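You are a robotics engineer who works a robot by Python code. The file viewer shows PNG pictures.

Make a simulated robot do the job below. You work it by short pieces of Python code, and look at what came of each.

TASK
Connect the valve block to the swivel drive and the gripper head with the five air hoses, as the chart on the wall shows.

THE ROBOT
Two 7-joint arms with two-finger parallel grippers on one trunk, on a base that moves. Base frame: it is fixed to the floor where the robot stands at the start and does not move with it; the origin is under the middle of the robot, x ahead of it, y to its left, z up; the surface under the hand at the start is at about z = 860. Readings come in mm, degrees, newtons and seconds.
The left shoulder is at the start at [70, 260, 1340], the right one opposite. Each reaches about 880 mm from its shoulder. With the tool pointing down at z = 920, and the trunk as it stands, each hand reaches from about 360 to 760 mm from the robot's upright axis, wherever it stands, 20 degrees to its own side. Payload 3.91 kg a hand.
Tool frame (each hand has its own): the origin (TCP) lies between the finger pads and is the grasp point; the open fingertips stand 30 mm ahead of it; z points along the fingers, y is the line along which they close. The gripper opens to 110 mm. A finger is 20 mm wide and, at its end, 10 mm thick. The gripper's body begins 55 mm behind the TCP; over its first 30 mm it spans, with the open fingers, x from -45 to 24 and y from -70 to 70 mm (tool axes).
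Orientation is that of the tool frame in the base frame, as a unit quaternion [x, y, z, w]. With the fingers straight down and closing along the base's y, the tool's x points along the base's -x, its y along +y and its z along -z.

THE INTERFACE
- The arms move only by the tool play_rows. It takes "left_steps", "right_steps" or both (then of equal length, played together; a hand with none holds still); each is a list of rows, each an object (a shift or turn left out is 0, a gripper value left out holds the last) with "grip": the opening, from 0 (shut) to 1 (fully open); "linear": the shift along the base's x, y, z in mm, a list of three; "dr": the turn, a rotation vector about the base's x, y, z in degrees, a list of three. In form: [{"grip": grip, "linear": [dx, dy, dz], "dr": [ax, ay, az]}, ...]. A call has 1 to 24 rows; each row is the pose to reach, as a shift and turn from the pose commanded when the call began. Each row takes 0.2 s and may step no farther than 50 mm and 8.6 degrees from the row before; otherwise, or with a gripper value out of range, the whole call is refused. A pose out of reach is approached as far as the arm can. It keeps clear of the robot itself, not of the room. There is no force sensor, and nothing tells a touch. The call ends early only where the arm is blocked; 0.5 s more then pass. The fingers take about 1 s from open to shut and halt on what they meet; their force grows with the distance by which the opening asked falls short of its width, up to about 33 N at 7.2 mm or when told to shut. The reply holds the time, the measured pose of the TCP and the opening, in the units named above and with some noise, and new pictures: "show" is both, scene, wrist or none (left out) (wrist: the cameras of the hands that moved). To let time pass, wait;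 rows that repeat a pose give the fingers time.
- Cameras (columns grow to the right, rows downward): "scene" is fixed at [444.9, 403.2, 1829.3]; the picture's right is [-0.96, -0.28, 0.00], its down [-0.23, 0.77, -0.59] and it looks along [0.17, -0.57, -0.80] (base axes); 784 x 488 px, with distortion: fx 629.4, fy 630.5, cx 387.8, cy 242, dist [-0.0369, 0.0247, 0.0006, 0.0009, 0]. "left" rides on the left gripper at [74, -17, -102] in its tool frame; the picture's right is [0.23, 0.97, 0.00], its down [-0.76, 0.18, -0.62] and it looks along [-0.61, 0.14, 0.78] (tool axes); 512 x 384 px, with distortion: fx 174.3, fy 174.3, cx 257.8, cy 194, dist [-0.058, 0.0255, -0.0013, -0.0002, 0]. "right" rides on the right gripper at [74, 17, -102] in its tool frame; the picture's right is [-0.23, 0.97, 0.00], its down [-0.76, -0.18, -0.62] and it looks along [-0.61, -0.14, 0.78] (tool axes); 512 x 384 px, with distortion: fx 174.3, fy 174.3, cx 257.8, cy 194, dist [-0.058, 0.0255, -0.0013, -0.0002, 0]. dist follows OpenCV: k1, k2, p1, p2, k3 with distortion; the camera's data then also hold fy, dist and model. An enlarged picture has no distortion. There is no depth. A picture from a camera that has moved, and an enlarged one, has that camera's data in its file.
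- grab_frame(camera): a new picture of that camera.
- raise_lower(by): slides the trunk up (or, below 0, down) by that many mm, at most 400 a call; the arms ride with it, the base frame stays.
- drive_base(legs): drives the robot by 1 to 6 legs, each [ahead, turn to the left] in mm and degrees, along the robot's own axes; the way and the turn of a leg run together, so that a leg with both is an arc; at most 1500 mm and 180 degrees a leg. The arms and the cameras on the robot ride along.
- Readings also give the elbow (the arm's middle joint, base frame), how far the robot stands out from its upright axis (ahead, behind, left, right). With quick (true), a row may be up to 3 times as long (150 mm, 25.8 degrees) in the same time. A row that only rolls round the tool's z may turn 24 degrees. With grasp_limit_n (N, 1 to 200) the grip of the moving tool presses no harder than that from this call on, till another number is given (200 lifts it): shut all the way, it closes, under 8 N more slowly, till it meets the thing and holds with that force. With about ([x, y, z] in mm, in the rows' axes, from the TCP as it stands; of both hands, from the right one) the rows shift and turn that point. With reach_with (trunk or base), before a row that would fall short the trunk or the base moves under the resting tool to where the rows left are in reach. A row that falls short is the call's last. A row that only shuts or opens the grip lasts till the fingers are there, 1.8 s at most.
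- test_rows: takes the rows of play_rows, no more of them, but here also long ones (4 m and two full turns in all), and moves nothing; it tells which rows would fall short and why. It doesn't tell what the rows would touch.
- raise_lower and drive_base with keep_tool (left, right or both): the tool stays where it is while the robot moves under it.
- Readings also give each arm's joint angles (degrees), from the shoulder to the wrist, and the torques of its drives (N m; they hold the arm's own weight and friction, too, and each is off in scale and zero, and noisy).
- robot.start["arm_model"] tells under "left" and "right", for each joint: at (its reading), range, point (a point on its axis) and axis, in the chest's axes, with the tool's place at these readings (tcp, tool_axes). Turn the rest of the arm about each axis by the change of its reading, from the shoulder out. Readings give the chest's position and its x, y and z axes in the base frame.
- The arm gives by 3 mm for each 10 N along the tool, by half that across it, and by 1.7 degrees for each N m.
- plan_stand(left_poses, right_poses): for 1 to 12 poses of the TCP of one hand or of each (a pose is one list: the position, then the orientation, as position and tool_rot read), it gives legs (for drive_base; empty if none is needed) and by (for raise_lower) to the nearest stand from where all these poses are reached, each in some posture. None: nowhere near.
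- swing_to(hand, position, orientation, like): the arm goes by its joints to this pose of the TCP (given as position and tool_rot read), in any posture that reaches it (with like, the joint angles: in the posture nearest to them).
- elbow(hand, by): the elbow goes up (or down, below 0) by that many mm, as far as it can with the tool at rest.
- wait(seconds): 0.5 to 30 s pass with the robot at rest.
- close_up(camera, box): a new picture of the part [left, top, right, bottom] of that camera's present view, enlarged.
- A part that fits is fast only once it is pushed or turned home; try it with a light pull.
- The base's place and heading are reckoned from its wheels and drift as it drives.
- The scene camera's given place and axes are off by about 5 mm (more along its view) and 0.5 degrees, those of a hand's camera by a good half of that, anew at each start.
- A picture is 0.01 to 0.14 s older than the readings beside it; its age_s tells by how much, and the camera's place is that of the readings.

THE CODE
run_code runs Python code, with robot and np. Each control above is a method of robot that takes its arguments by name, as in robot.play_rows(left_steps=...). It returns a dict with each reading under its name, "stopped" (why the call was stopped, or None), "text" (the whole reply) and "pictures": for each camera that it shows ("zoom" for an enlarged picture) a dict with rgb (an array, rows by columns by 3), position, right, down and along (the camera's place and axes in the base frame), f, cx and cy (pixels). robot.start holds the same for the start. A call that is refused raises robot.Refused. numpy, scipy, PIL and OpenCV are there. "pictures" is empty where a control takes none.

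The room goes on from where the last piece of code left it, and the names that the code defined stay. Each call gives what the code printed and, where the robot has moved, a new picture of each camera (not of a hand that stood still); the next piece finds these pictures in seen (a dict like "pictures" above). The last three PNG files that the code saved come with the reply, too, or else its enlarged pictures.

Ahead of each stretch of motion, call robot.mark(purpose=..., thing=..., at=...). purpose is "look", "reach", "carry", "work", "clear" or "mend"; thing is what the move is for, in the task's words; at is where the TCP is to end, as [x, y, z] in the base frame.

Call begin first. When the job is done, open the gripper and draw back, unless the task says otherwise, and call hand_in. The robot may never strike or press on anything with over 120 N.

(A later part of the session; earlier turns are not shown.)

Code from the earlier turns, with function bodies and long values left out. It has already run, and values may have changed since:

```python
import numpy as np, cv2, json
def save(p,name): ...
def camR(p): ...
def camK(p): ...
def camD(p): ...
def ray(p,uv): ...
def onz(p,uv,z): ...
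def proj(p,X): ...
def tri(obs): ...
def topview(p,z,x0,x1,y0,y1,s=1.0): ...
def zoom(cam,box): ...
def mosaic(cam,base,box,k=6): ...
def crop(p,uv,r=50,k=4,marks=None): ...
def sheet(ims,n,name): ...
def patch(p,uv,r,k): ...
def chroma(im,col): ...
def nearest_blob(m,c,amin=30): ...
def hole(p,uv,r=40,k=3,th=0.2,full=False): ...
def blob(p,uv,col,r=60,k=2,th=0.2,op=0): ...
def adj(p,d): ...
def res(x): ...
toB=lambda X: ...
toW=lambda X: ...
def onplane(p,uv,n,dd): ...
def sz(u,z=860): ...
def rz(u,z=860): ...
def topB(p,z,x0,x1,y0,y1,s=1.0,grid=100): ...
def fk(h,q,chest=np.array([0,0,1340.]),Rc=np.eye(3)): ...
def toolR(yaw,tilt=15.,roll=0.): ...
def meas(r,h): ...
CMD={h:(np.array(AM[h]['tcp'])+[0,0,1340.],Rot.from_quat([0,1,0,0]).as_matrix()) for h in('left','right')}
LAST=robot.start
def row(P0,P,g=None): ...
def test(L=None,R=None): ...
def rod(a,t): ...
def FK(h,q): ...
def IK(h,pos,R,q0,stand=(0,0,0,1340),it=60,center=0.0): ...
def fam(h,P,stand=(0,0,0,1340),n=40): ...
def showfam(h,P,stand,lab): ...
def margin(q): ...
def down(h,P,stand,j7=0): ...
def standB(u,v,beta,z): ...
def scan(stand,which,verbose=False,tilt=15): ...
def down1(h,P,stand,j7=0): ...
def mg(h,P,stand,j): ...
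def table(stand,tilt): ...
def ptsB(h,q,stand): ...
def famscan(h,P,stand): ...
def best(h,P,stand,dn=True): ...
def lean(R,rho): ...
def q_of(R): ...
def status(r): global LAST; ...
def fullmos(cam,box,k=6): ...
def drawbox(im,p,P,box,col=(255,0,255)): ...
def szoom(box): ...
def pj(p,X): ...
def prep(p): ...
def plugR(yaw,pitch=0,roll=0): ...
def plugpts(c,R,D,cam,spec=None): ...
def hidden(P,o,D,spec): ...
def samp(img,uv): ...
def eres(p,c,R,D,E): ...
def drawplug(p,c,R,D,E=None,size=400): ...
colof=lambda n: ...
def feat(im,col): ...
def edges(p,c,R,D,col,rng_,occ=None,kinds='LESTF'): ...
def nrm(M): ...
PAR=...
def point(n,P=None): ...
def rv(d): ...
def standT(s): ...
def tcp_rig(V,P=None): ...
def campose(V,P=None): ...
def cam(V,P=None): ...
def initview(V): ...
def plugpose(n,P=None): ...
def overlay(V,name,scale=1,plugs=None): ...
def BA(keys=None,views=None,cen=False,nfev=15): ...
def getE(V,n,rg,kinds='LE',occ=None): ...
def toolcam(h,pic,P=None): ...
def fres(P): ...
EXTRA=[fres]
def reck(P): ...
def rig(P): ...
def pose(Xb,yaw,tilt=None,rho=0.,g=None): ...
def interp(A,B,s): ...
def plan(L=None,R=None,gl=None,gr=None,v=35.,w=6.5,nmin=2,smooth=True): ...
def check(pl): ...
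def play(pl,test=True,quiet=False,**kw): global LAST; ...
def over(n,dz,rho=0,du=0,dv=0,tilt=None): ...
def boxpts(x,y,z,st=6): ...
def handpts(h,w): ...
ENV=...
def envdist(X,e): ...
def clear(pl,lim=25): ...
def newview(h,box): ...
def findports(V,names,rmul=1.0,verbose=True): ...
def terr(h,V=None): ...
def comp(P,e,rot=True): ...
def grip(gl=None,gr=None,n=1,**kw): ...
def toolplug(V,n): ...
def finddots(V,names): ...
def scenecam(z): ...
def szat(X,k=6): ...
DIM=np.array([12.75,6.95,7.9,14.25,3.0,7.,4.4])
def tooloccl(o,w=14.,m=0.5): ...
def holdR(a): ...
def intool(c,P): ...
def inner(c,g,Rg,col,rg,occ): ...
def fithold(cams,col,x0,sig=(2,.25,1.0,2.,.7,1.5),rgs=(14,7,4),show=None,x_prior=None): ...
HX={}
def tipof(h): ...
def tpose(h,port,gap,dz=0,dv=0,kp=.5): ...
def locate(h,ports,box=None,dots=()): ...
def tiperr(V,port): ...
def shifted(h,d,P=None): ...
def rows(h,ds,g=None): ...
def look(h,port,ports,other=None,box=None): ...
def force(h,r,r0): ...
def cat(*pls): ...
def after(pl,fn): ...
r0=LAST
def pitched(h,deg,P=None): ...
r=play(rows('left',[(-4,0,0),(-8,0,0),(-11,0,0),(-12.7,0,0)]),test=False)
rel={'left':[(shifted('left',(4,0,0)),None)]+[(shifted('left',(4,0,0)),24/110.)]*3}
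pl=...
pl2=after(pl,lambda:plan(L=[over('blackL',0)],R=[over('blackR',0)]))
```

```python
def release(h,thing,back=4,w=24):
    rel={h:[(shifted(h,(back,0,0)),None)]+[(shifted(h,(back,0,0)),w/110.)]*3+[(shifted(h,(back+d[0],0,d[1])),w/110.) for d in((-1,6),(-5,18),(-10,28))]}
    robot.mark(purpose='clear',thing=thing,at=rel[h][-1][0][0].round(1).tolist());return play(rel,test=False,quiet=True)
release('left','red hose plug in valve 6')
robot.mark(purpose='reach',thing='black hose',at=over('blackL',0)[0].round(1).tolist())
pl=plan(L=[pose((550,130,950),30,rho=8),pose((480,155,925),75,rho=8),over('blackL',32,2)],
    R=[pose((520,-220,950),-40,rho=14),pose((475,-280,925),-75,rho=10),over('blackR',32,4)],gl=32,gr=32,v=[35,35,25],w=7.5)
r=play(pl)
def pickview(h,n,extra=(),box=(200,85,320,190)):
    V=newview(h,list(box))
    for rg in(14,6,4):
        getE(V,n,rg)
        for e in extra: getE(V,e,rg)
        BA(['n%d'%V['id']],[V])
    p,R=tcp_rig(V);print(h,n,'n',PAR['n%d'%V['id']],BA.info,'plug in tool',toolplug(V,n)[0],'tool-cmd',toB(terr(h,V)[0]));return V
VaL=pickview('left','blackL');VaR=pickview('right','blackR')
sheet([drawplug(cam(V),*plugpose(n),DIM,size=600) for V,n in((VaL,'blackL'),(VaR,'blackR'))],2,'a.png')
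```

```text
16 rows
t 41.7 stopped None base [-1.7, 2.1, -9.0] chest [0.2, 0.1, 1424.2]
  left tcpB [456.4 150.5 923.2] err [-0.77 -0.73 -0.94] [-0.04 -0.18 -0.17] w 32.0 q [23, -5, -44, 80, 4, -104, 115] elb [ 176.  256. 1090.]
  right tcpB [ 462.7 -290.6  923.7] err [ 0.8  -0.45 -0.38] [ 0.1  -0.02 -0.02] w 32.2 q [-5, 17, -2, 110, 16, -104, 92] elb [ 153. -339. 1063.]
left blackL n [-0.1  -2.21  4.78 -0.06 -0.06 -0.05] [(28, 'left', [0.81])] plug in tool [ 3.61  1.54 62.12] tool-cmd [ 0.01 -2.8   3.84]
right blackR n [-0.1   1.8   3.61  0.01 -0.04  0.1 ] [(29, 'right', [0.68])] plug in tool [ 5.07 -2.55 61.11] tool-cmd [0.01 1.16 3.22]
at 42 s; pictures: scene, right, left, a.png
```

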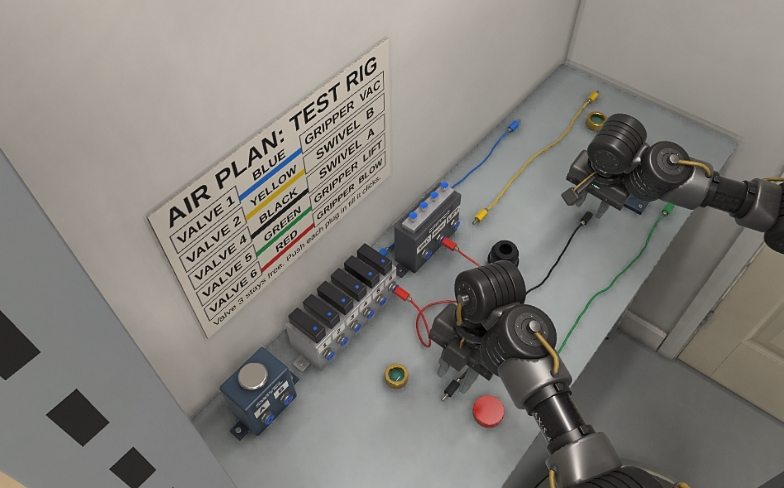

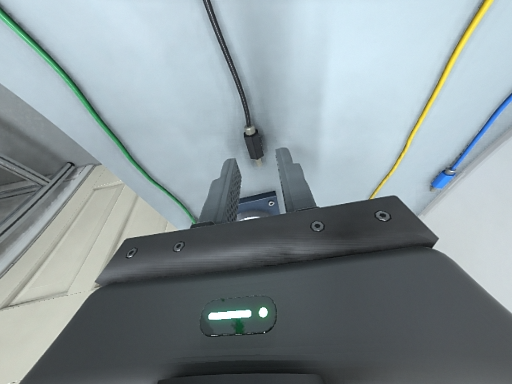

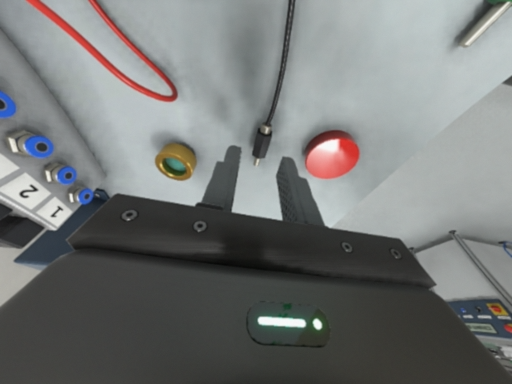

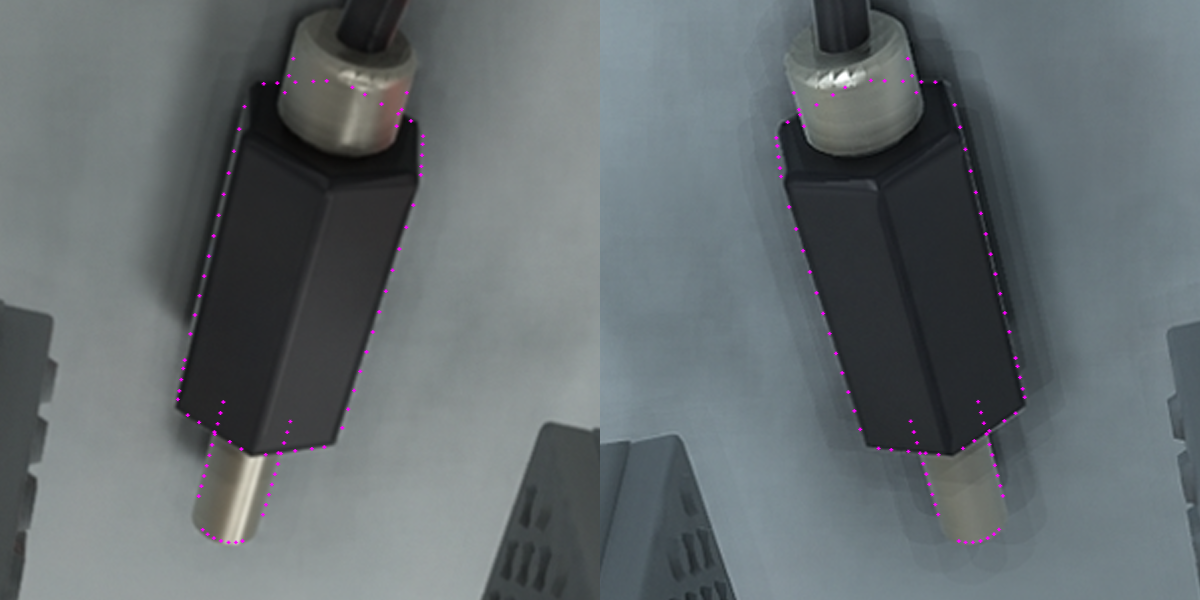

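```python
DIM=np.array([12.7,6.6,7.76,14.3,3.0,7.,4.4])
def pickfit(V,n,zs=.35):
    k='n%d'%V['id'];PAR[k]=np.zeros(6);z0=(CMD[V['h']][0][2]-V['tcp'][0][2])*.5
    EXTRA[:]=[lambda P:np.array([(P[k][2]-z0)/zs])]
    for rg in(16,7,4): getE(V,n,rg);BA([k],[V])
    EXTRA[:]=[]
    print(V['h'],n,'n',PAR[k],BA.info,'plug in tool',toolplug(V,n)[0],'tool-cmd',toB(terr(V['h'],V)[0]))
EXTRA=[]
pickfit(VaL,'blackL');pickfit(VaR,'blackR')
Vp=locate('left',['v4','v3','v2','v1'],[0,85,290,215]);getE(Vp,'blackL',8);print(toB(terr('left',Vp)[0]),toolplug(Vp,'blackL')[0])
sheet([drawplug(cam(V),*plugpose(n),DIM,size=600) for V,n in((VaL,'blackL'),(VaR,'blackR'),(Vp,'blackL'))],3,'a.png')
```

```text
left blackL n [ 0.62  0.32  0.77  0.02 -0.04 -0.01] [(28, 'left', [0.51])] plug in tool [ 5.41  1.02 57.67] tool-cmd [-0.32 -0.19 -0.17]
right blackR n [-0.99 -0.13  0.31 -0.01  0.04  0.02] [(29, 'right', [0.46])] plug in tool [ 6.53 -2.14 57.46] tool-cmd [-0.06 -0.96 -0.07]
   v3 off [-0.07 -0.95] r 4.38 rms 0.04 
   v2 off [ 0.   -0.99] r 4.16 rms 0.06 
   v1 off [ 0.04 -1.02] r 4.16 rms 0.06 
  fit [(30, 'left', [0.11])] [ 0.31  0.15  0.6   0.02 -0.07 -0.01] [0.4  0.25 0.41]
[-0.54 -0.47 -0.34] [ 5.12  0.82 57.56]
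at 42 s; pictures: a.png
```

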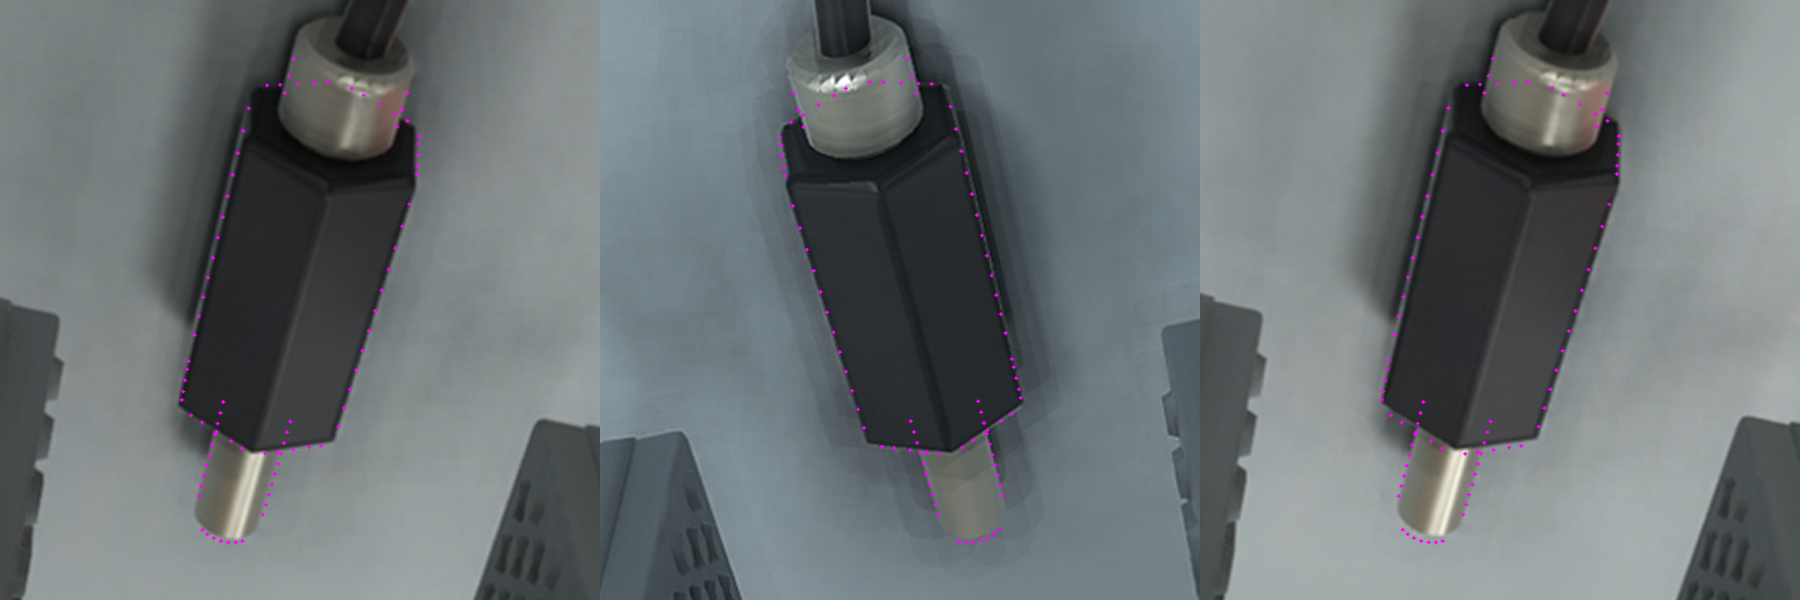

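```python
def take(L=None,R=None):
    pl=plan(L=[L] if L else None,R=[R] if R else None,v=12)
    r=play(pl,quiet=True);r1=grip(0 if L else None,0 if R else None);return r1
eL,eR=terr('left',VaL),terr('right',VaR)
take(comp(over('blackL',0.2),eL,False),comp(over('blackR',0.5),eR,False))
def holdview(h,n,ports=(),box=None,sig=(1.5,.3,.5,.7,.7,1.)):
    V=locate(h,ports,box) if ports else newview(h,[215,130,300,194])
    g,Rg=toolplug(V,n);print(h,'from bench pose',g);ims=[]
    HX[h]=fithold([toolcam(h,V['c'])],n[:-1],[g[0],0,g[2],0,0,0],sig=sig,rgs=(14,8,5,4),show=ims);return V,ims[0]
VbL,i1=holdview('left','blackL');VbR,i2=holdview('right','blackR');sheet([i1,i2],2,'a.png')
```

```text
t 44.0 stopped None base [-1.7, 2.1, -9.0] chest [0.1, 0.1, 1424.2]
  left tcpB [458.7 151.8 891.5] err [ 0.38  0.41 -1.02] [-0.   -0.02 -0.1 ] w 14.1 q [23, -6, -43, 72, 4, -99, 114] elb [ 181.  251. 1090.]
  right tcpB [ 464.2 -288.5  892.8] err [0.46 0.64 0.07] [-0.23 -0.09 -0.02] w 14.2 q [-3, 15, -2, 103, 16, -103, 91] elb [ 166. -326. 1057.]
left from bench pose [-0.55  0.73 25.74]
hold [-0.56 -0.33 26.06 -1.46 -0.62 -1.4 ] sd [0.31 0.14 0.59 1.14 0.44 1.69] n 26 med 1.13 tip [-26.82  -0.62  32.35]
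right from bench pose [-2.31 -0.59 27.47]
hold [-1.56 -0.12 27.72 -0.65 -0.06  0.21] sd [0.32 0.11 0.52 0.56 0.25 0.96] n 19 med 0.29 tip [-27.9   -0.15  33.63]
at 44 s; pictures: scene, right, left, a.png
```

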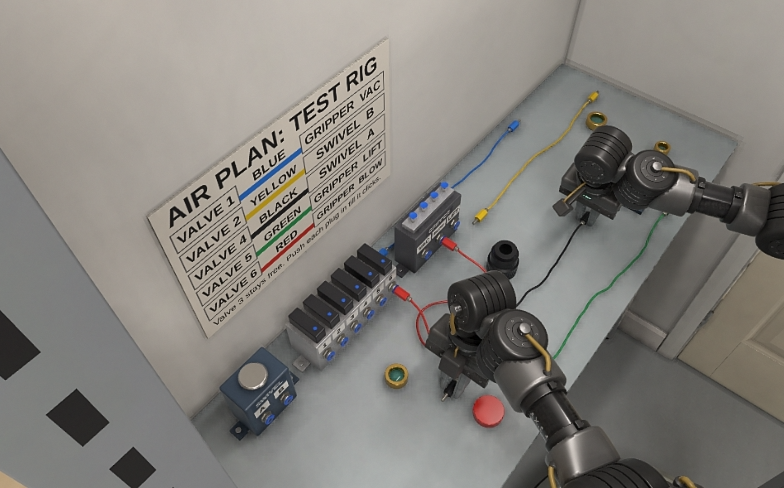

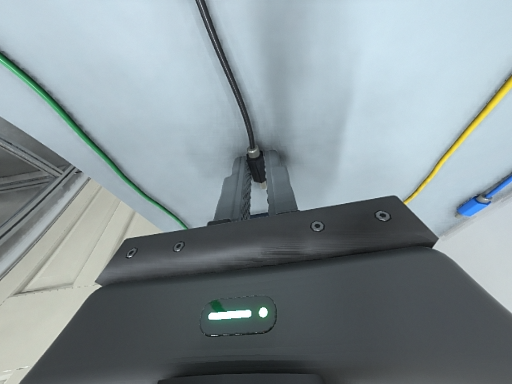

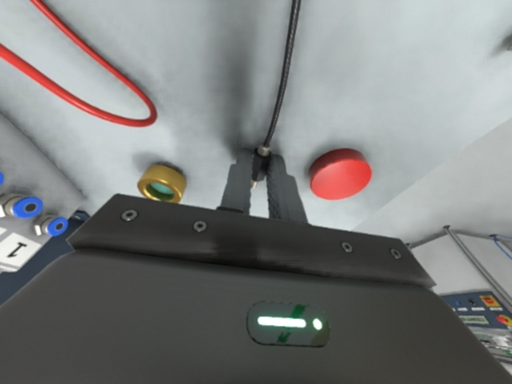

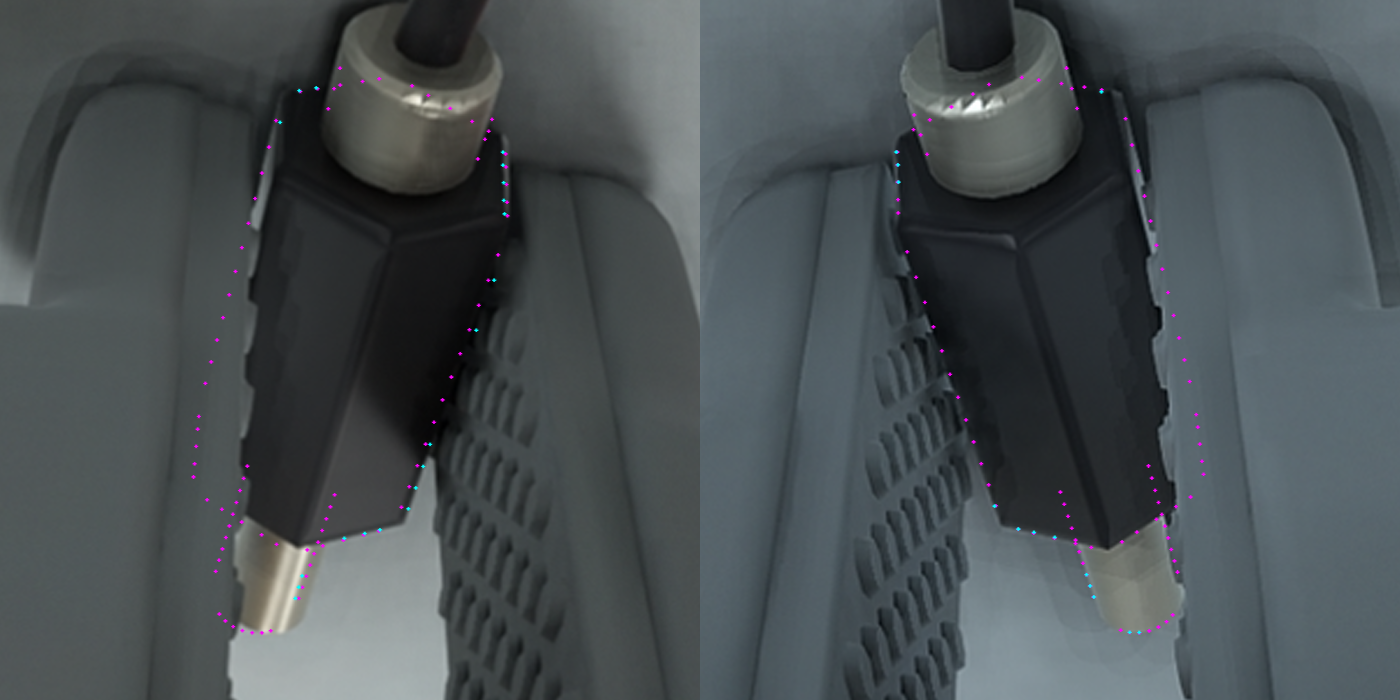

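```python
YH={'left':0.,'right':-.15}
def fixhold(h): HX[h][1]=YH[h];HX[h][4:]=0
HX['left']=np.array([-.6,0,26.1,0,0,0]);HX['right']=np.array([-1.3,-.15,27.3,0,0,0])
ENV['p_v6']=('b',(595,629),(79,93),913)
pl=plan(L=[pose((454,153,895),90,rho=2),pose((470,200,975),70,rho=20),pose((485,355,985),38,rho=18),pose((535,389,945),8,rho=5),tpose('left','A',5)],
        R=[pose((459,-291,895),-89,rho=4),pose((470,-190,975),-65,rho=28),pose((485,25,985),-35,rho=20),pose((535,150,945),-8,rho=5),tpose('right','v4',5)],v=[20,40,45,40,25],w=7.5)
print(len(pl['left']),check(pl));clear(pl,20)
pl2=after(pl,lambda:plan(L=[tpose('left','A',-26)],R=[tpose('right','v4',-26)]));print(check(pl2))
```

```text
20 every row is in reach
clearance {('left', 'finger', 'table'): (9.3, 0), ('right', 'finger', 'table'): (9.3, 0)}
every row is in reach
at 44 s; pictures: scene
```

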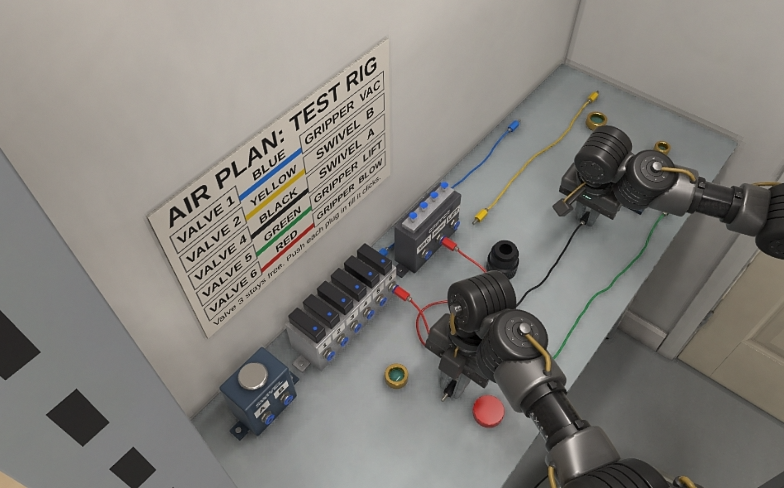

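```python
robot.mark(purpose='carry',thing='black hose',at=tpose('left','A',-14)[0].round(1).tolist())
r=play(pl)
VL=locate('left',['v3','v2','v1','B','v4'],[0,100,300,215]);VR=locate('right',['VAC','v5','v3','v2','v1','B','A'],[130,100,512,215])
overlay(VL,'b.png',.8,[]);overlay(VR,'c.png',.7,[])
def stereo(V,Vo,col,sig=(1.5,.15,1.,1.5,.3,.5),show=None):
    h=V['h'];P=tcp_rig(V);cams=[intool(cam(V),P)]+([intool(cam(Vo),P)] if Vo else[])
    x0=HX[h].copy();x0[1]=YH[h];x0[4:]=0
    HX[h]=fithold(cams,col,x0,sig=sig,rgs=(11,8,5,4),show=show)
ims=[];stereo(VL,VR,'black',show=ims);stereo(VR,VL,'black',show=ims);sheet(ims,2,'a.png')
tiperr(VL,'A');tiperr(VR,'v4')
```

```text
20 rows
t 48.7 stopped None base [-1.7, 2.1, -9.0] chest [-0.4, 0.4, 1424.1]
  left tcpB [593.9 389.5 930.9] err [-0.5   0.12  0.74] [-0.22 -0.12 -0.06] w 14.1 q [40, 3, -3, 50, -31, -76, 18] elb [ 256.  353. 1155.]
  right tcpB [593.5 151.9 930.4] err [-0.17 -0.88 -0.79] [0.19 0.09 0.11] w 14.2 q [42, -11, -33, 46, -29, -78, 76] elb [ 369.  -83. 1170.]
   v2 off [-0.51  0.28] r 4.17 rms 0.06 
   v1 off [-0.39  0.24] r 4.16 rms 0.06 
   B off [-0.29  0.06] r 4.18 rms 0.05 
  fit [(33, 'left', [0.28])] [ 0.24  0.12 -0.16  0.09 -0.03  0.01] [0.25 0.13 0.25]
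   VAC off [-0.28 -1.33] r 4.11 rms 0.06 
   v3 off [-0.28 -1.28] r 4.31 rms 0.05 
   v2 off [-0.21 -1.26] r 4.10 rms 0.06 
   v1 off [-0.14 -1.24] r 4.10 rms 0.06 
   B off [ 0.08 -1.22] r 4.14 rms 0.06 
  fit [(34, 'right', [0.14])] [ 0.23  0.25  1.16 -0.05  0.   -0.04] [0.08 0.06 0.1 ]
hold [-0.94  0.04 27.58 -0.51  0.63 -0.18] sd [0.4  0.13 0.74 0.82 0.27 0.53] n 22 med 0.51 tip [-27.3    0.34  33.43]
hold [-1.55 -0.14 27.8  -0.21 -0.35  0.01] sd [0.36 0.11 0.64 0.55 0.23 0.49] n 22 med 0.14 tip [-27.94  -0.31  33.51]
  left A tip - port [-4.63  0.57 -0.97] yaw 0.6 pitch -0.4
  right v4 tip - port [-4.75 -0.61 -0.21] yaw -0.3 pitch -0.3
at 49 s; pictures: scene, right, left, b.png, c.png, a.png
```

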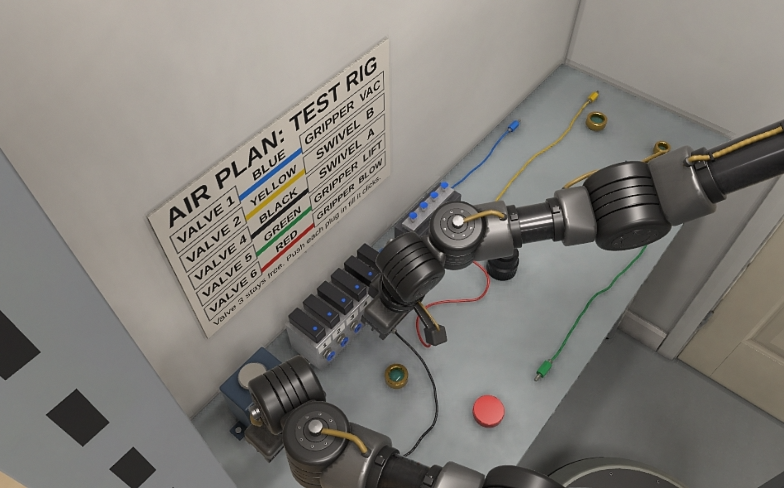

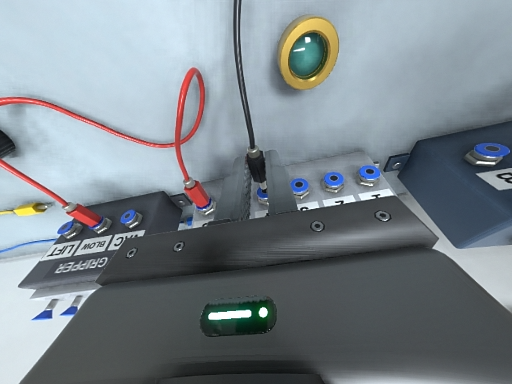

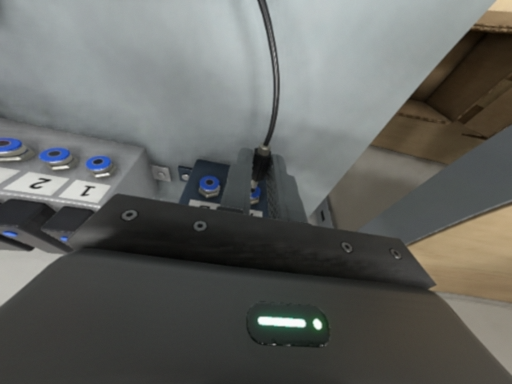

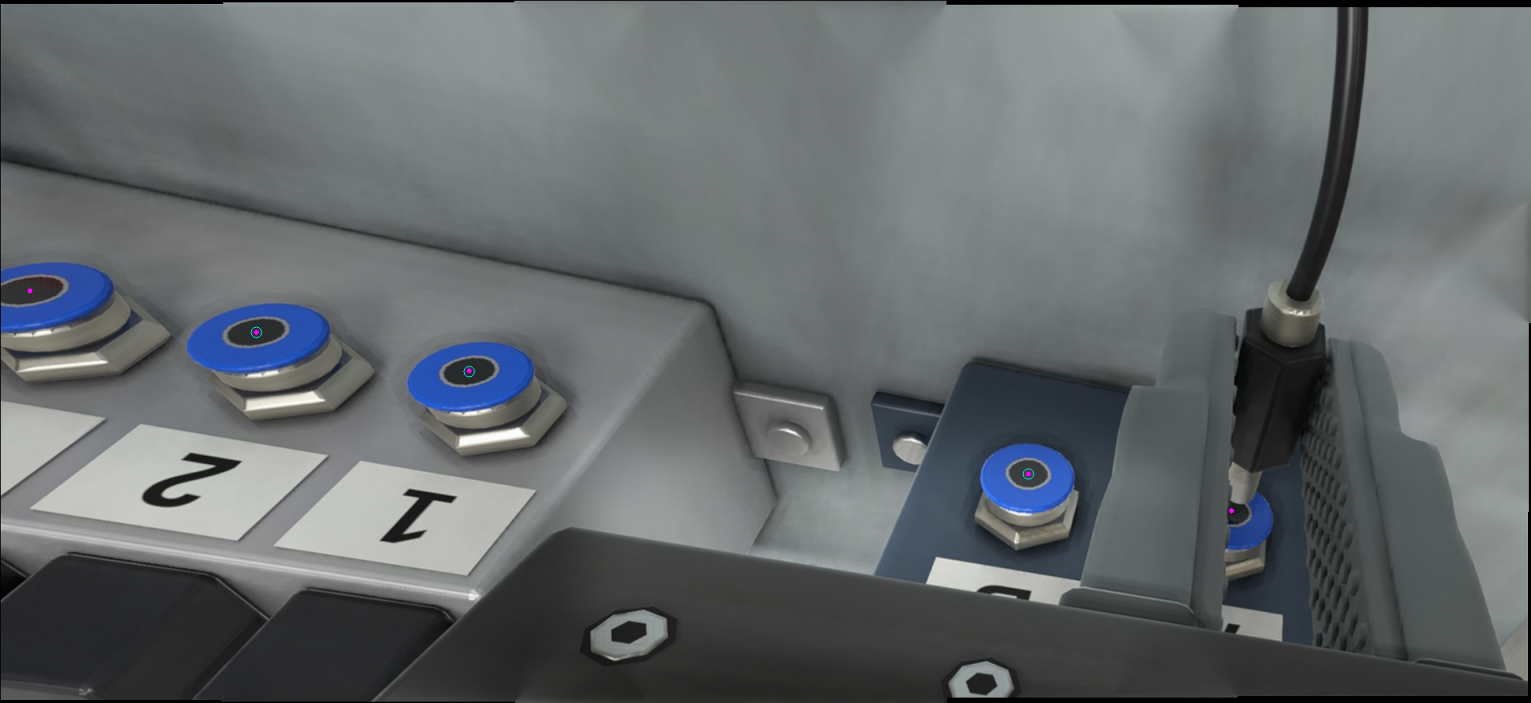

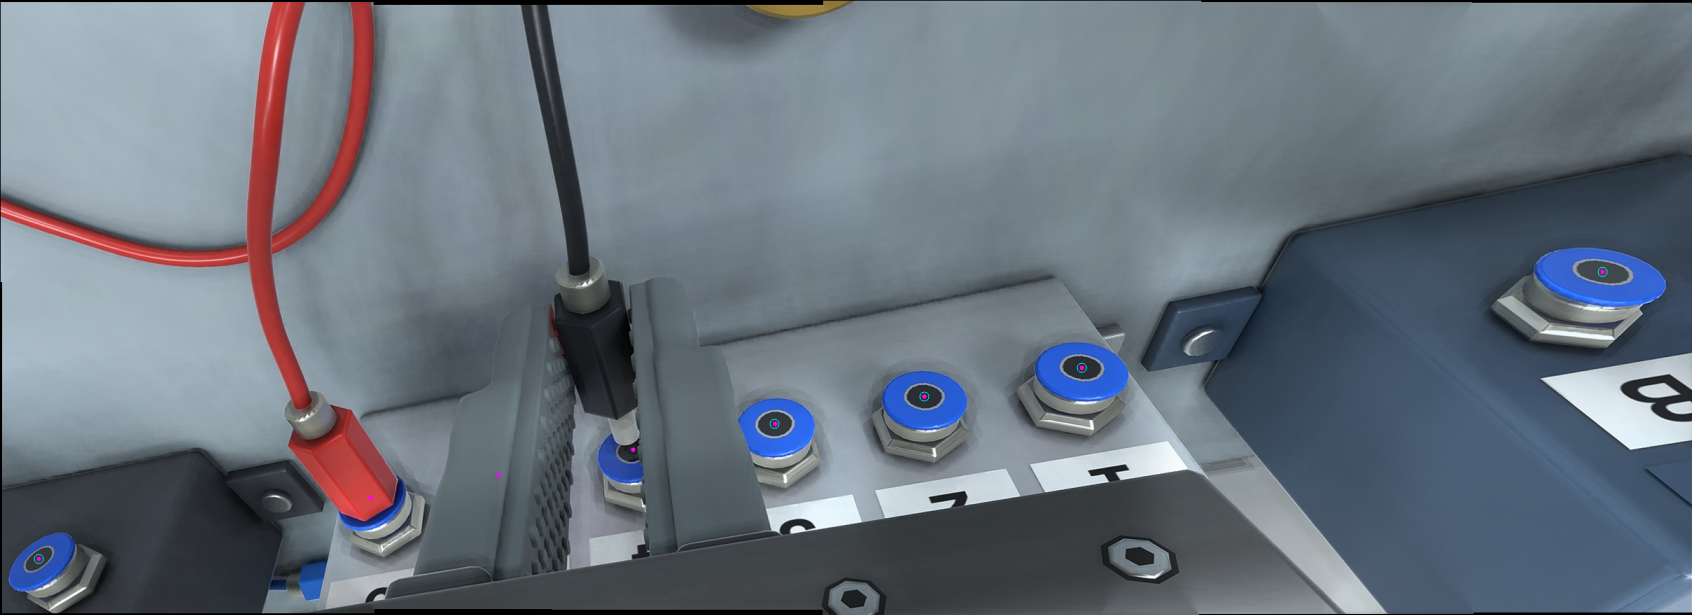

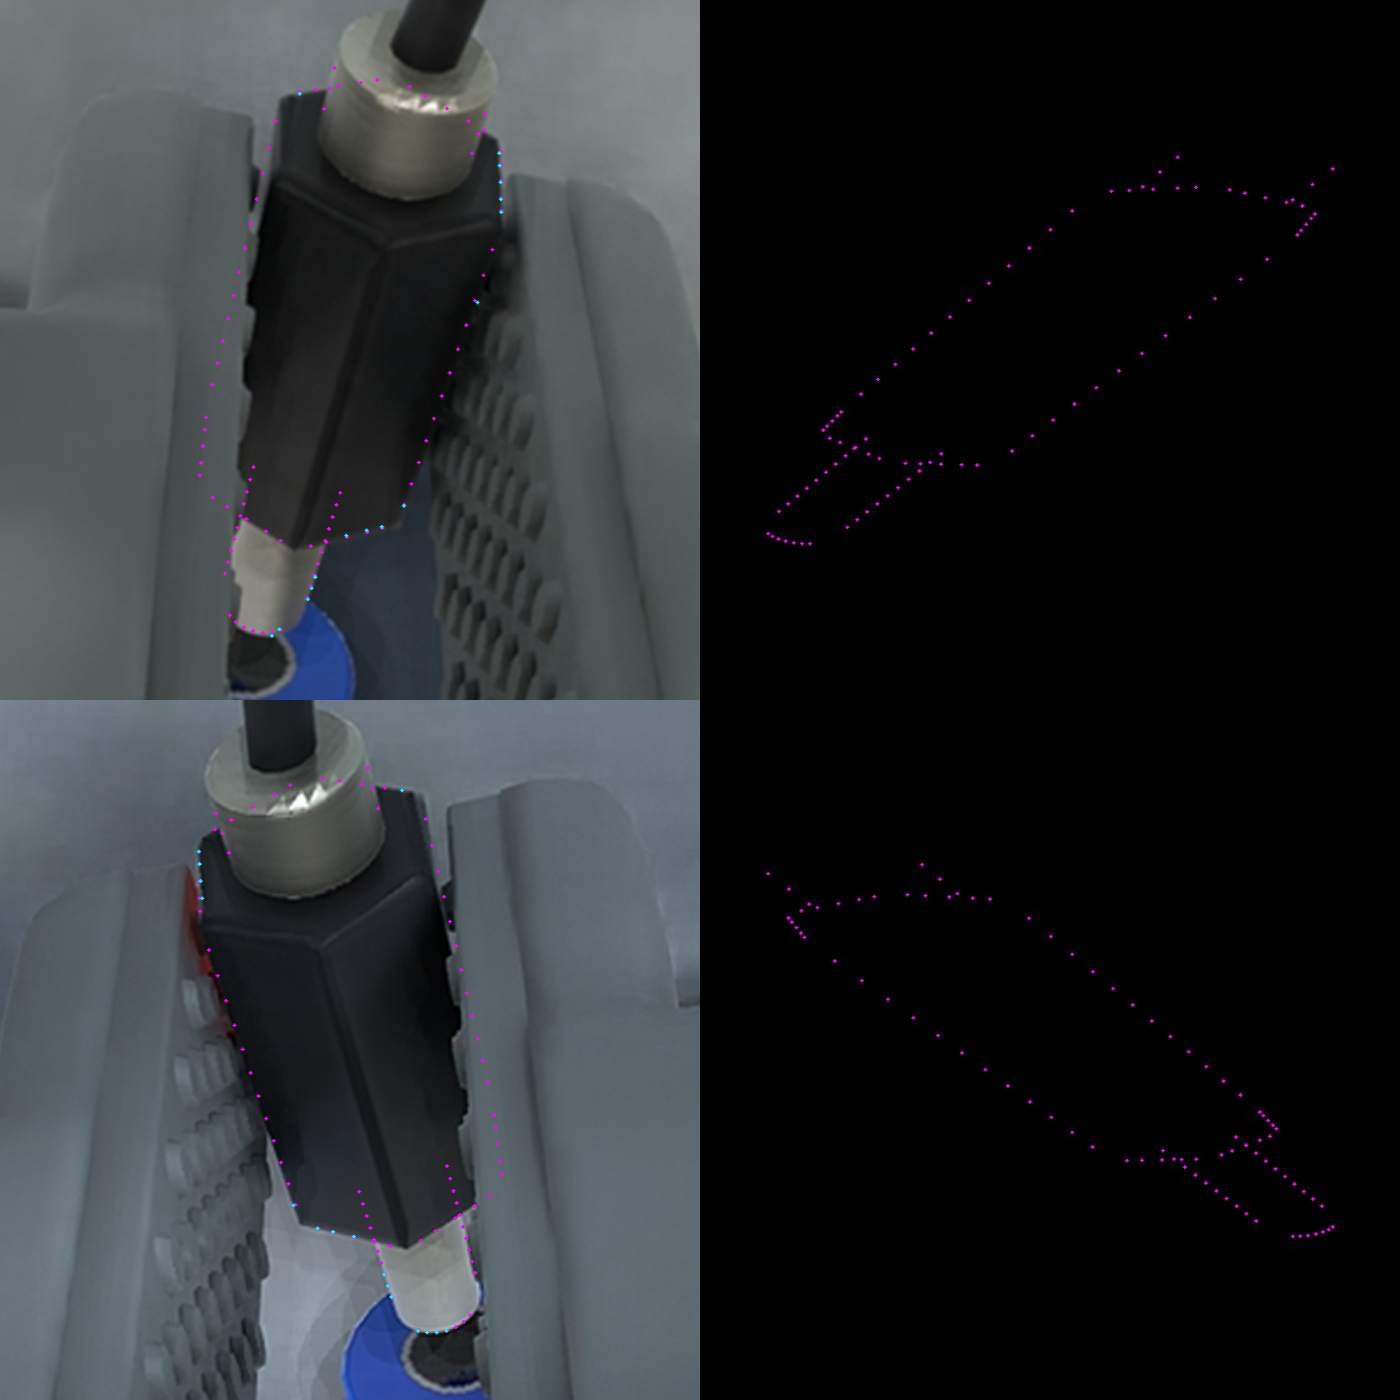

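```python
HX['left']=np.array([-.6,0,26.6,0,0,0]);HX['right']=np.array([-1.3,-.15,27.3,0,0,0])
stereo(VL,None,'black',sig=(1.5,.15,.25,1.,.3,.5));stereo(VR,None,'black',sig=(1.5,.15,.25,1.,.3,.5))
eL=tiperr(VL,'A');eR=tiperr(VR,'v4')
def startrows(h,e,depth=4.5,dz=0.15):
    D=-e[0]+depth;return rows(h,[(D*f,-e[1],-e[2]+dz) for f in(.15,.4,.7,1)])
robot.mark(purpose='work',thing='black hose plugs into swivel A and valve 4',at=tpose('left','A',-14)[0].round(1).tolist())
r0=LAST
r=play({**startrows('left',eL),**startrows('right',eR)},test=False);print('force',force('left',r,r0),force('right',r,r0))
def look2(*specs):
    ims=[];out=[]
    for h,port,ports,box in specs:
        V=newview(h,box);V['sp']=.5;findports(V,ports,verbose=False);BA(['n%d'%V['id']],[V]);V['e']=tiperr(V,port);p,R=tcp_rig(V)
        V['lag']=toB(reck((p,R))[0]-CMD[h][0]);print('     ports',list(V['pts']),'tool - command',V['lag'])
        ims.append(drawplug(cam(V),p+R@HX[h][:3],R@holdR(HX[h][3:]),DIM,size=600));out.append(V)
    sheet(ims,len(ims),'a.png');return out
sL=('left','A',['v2','v1','B'],[15,130,300,205]);sR=('right','v4',['v3','v2','v1','VAC'],[115,135,400,230])
VL,VR=look2(sL,sR)
```

```text
hold [-0.58 -0.05 26.78 -1.04  0.64 -0.19] sd [0.21 0.07 0.31 0.65 0.26 0.52] n 24 med 0.54 tip [-26.88   0.25  32.87]
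hold [-1.35 -0.12 27.35 -0.57 -0.33  0.13] sd [0.18 0.07 0.24 0.42 0.22 0.51] n 26 med 0.29 tip [-27.7   -0.27  33.23]
  left A tip - port [-5.16  0.48 -0.52] yaw 0.6 pitch -0.9
  right v4 tip - port [-5.04 -0.57  0.01] yaw -0.2 pitch -0.6
4 rows
t 49.8 stopped None base [-1.7, 2.1, -9.0] chest [-2.1, 0.2, 1424.6]
  left tcpB [602.8 388.7 930.3] err [-1.24 -0.18 -0.53] [-0.07  0.27 -0.02] w 14.1 q [42, 3, -4, 46, -29, -74, 17] elb [ 268.  358. 1163.]
  right tcpB [601.9 153.2 930.4] err [-1.34 -0.18 -0.93] [ 0.05  0.3  -0.01] w 14.2 q [44, -12, -33, 43, -28, -76, 75] elb [ 375.  -78. 1179.]
force [1.4 1.  2.5] [1.4 0.4 1.6]
  left A tip - port [ 3.42  0.13 -0.52] yaw 0.6 pitch -1.3
     ports ['v2', 'v1', 'B'] tool - command [-1.24  0.41  0.12]
  right v4 tip - port [ 3.82 -0.08 -0.54] yaw -0.3 pitch -0.8
     ports ['v3', 'v2', 'v1', 'VAC'] tool - command [-0.64 -0.55 -0.2 ]
at 50 s; pictures: scene, right, left, a.png
```

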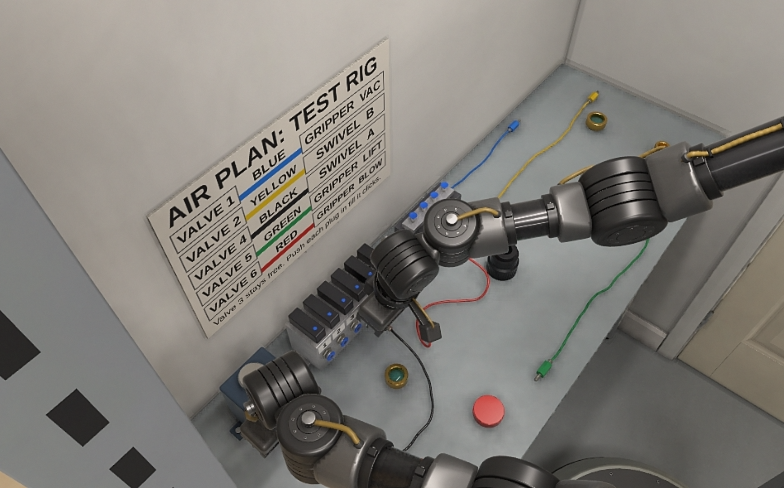

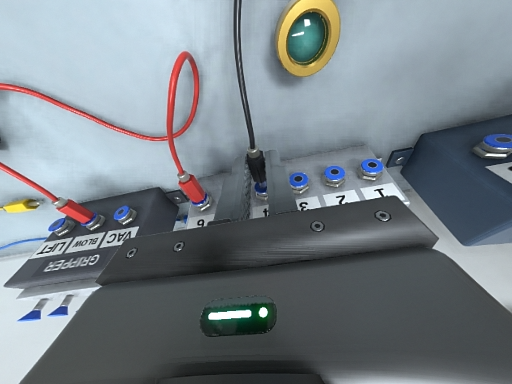

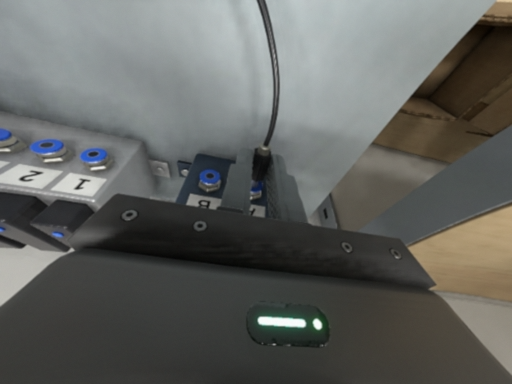

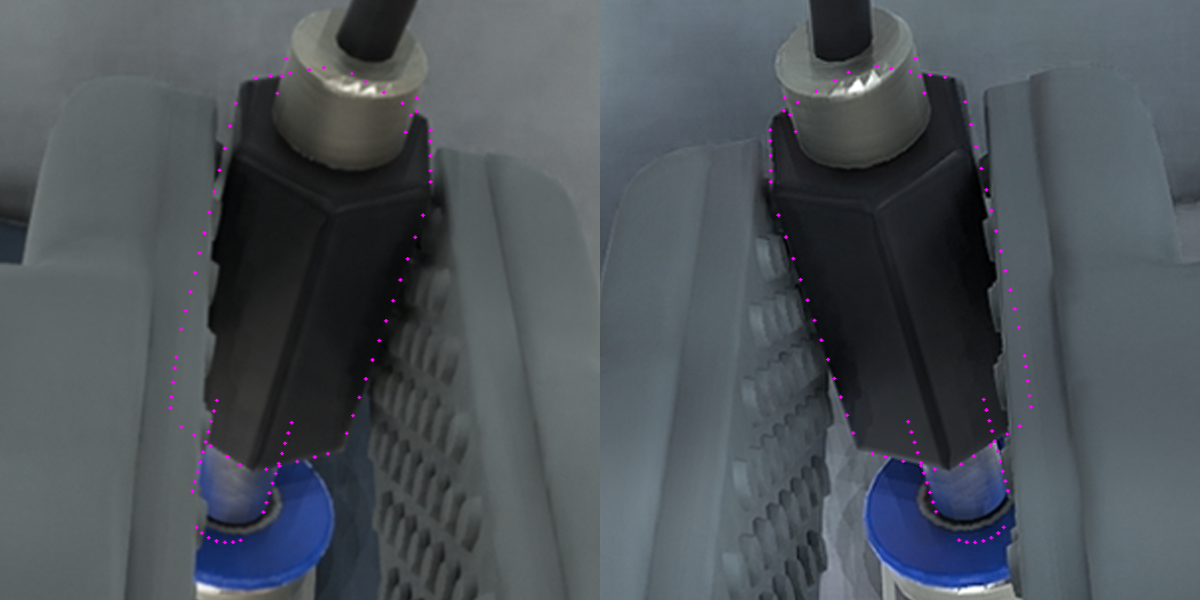

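```python
def pushrows(h,D,deg=1.5,dz=.3):
    return {h:[(shifted(h,(D*f,0,dz),pitched(h,deg*min(1,f*1.4))),None) for f in(.12,.3,.5,.68,.84,.94,1)]}
r=play({**pushrows('left',20),**pushrows('right',20)});print('force',force('left',r,r0),force('right',r,r0))
VL,VR=look2(sL,sR)
```

```text
7 rows
t 51.5 stopped None base [-1.9, 2.1, -9.0] chest [-5.5, 0.7, 1424.7]
  left tcpB [613.7 389.1 930.4] err [-9.65  0.22  0.07] [-0.12  1.05 -0.28] w 14.1 q [45, 3, -6, 38, -26, -70, 15] elb [ 280.  356. 1182.]
  right tcpB [613.  152.6 931. ] err [-9.53 -0.78  0.19] [-0.15  0.93  0.17] w 14.2 q [47, -12, -34, 37, -25, -72, 73] elb [ 382.  -67. 1195.]
force [ 9.6  1.1 11.7] [17.5  1.5  2.2]
  left A tip - port [14.37  0.22 -0.56] yaw 0.4 pitch -0.6
     ports ['v2', 'v1', 'B'] tool - command [-9.93  0.64  0.17]
  right v4 tip - port [14.57 -0.11 -0.44] yaw -0.2 pitch -0.0
     ports ['v3', 'v2', 'v1', 'VAC'] tool - command [-9.6  -0.59 -0.08]
at 51 s; pictures: scene, right, left, a.png
```

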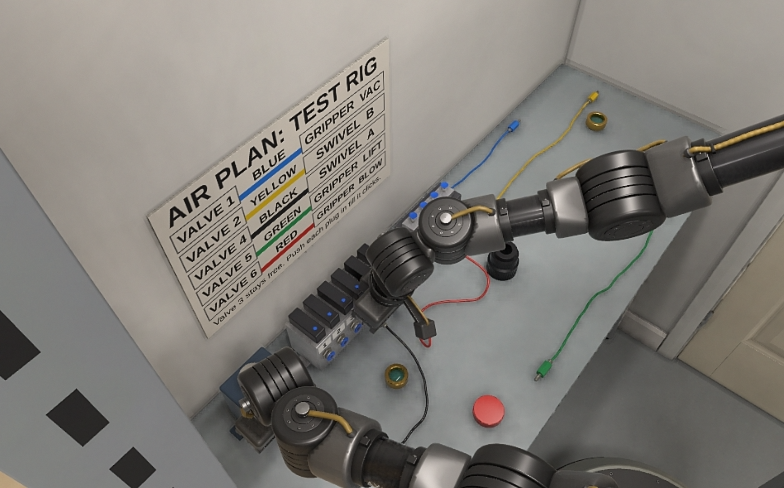

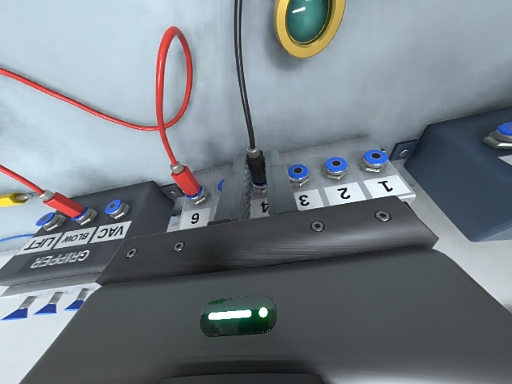

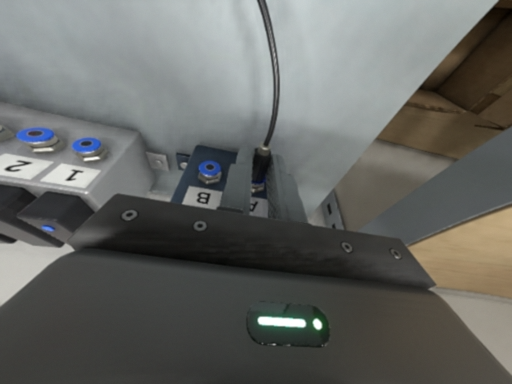

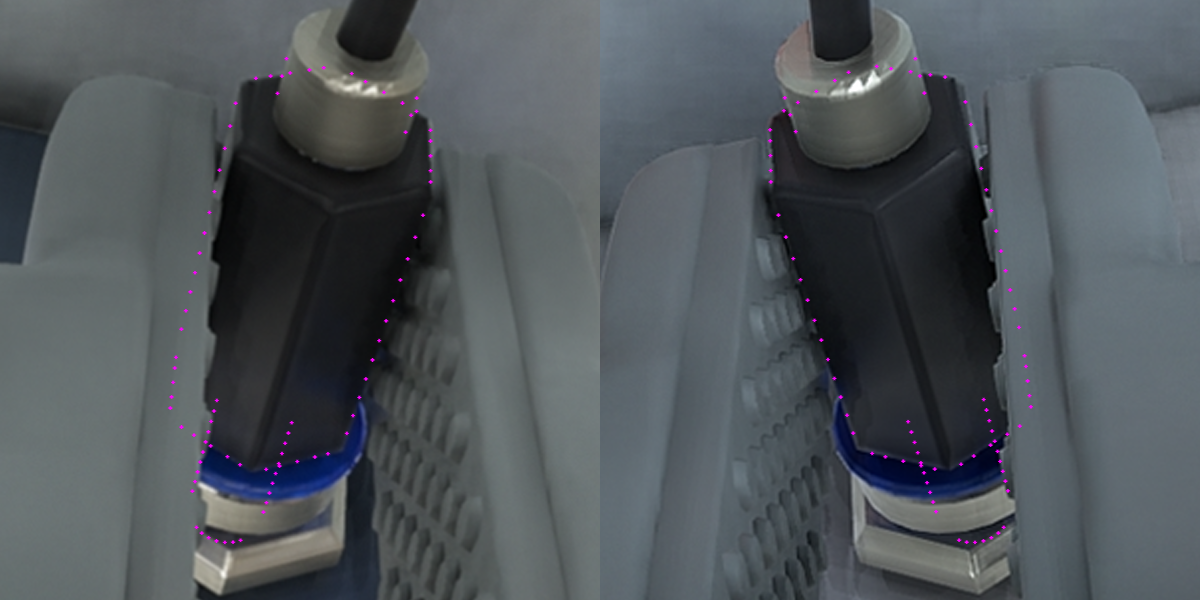

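```python
def pullrows(h,V,over=5.5): D=V['lag'][0]-over;return rows(h,[(D*f,0,0) for f in(.3,.62,.87,1)])
r=play({**pullrows('left',VL,6),**pullrows('right',VR,6)},test=False);print('force',force('left',r,r0),force('right',r,r0))
VL,VR=look2(sL,sR)
```

```text
4 rows
t 52.5 stopped None base [-1.2, 2.0, -9.1] chest [4.2, -0.8, 1424.9]
  left tcpB [612.4 390.2 930. ] err [ 4.96  1.3  -0.33] [-0.07 -0.47 -0.1 ] w 14.1 q [42, 3, -5, 46, -29, -72, 16] elb [ 266.  353. 1165.]
  right tcpB [612.  153.4 930.2] err [ 5.05  0.1  -0.61] [ 0.01 -0.21 -0.18] w 14.2 q [44, -11, -35, 43, -26, -75, 75] elb [ 376.  -81. 1180.]
force [-5.2  0.5  1.4] [-4.9  0.9  0.3]
  left A tip - port [14.05  0.27 -0.22] yaw 0.5 pitch 0.9
     ports ['v2', 'v1', 'B'] tool - command [ 4.99  0.57 -0.39]
  right v4 tip - port [14.47 -0.15 -0.32] yaw -0.5 pitch 1.1
     ports ['v3', 'v2', 'v1', 'VAC'] tool - command [ 5.38 -0.55 -0.65]
at 53 s; pictures: scene, a.png
```

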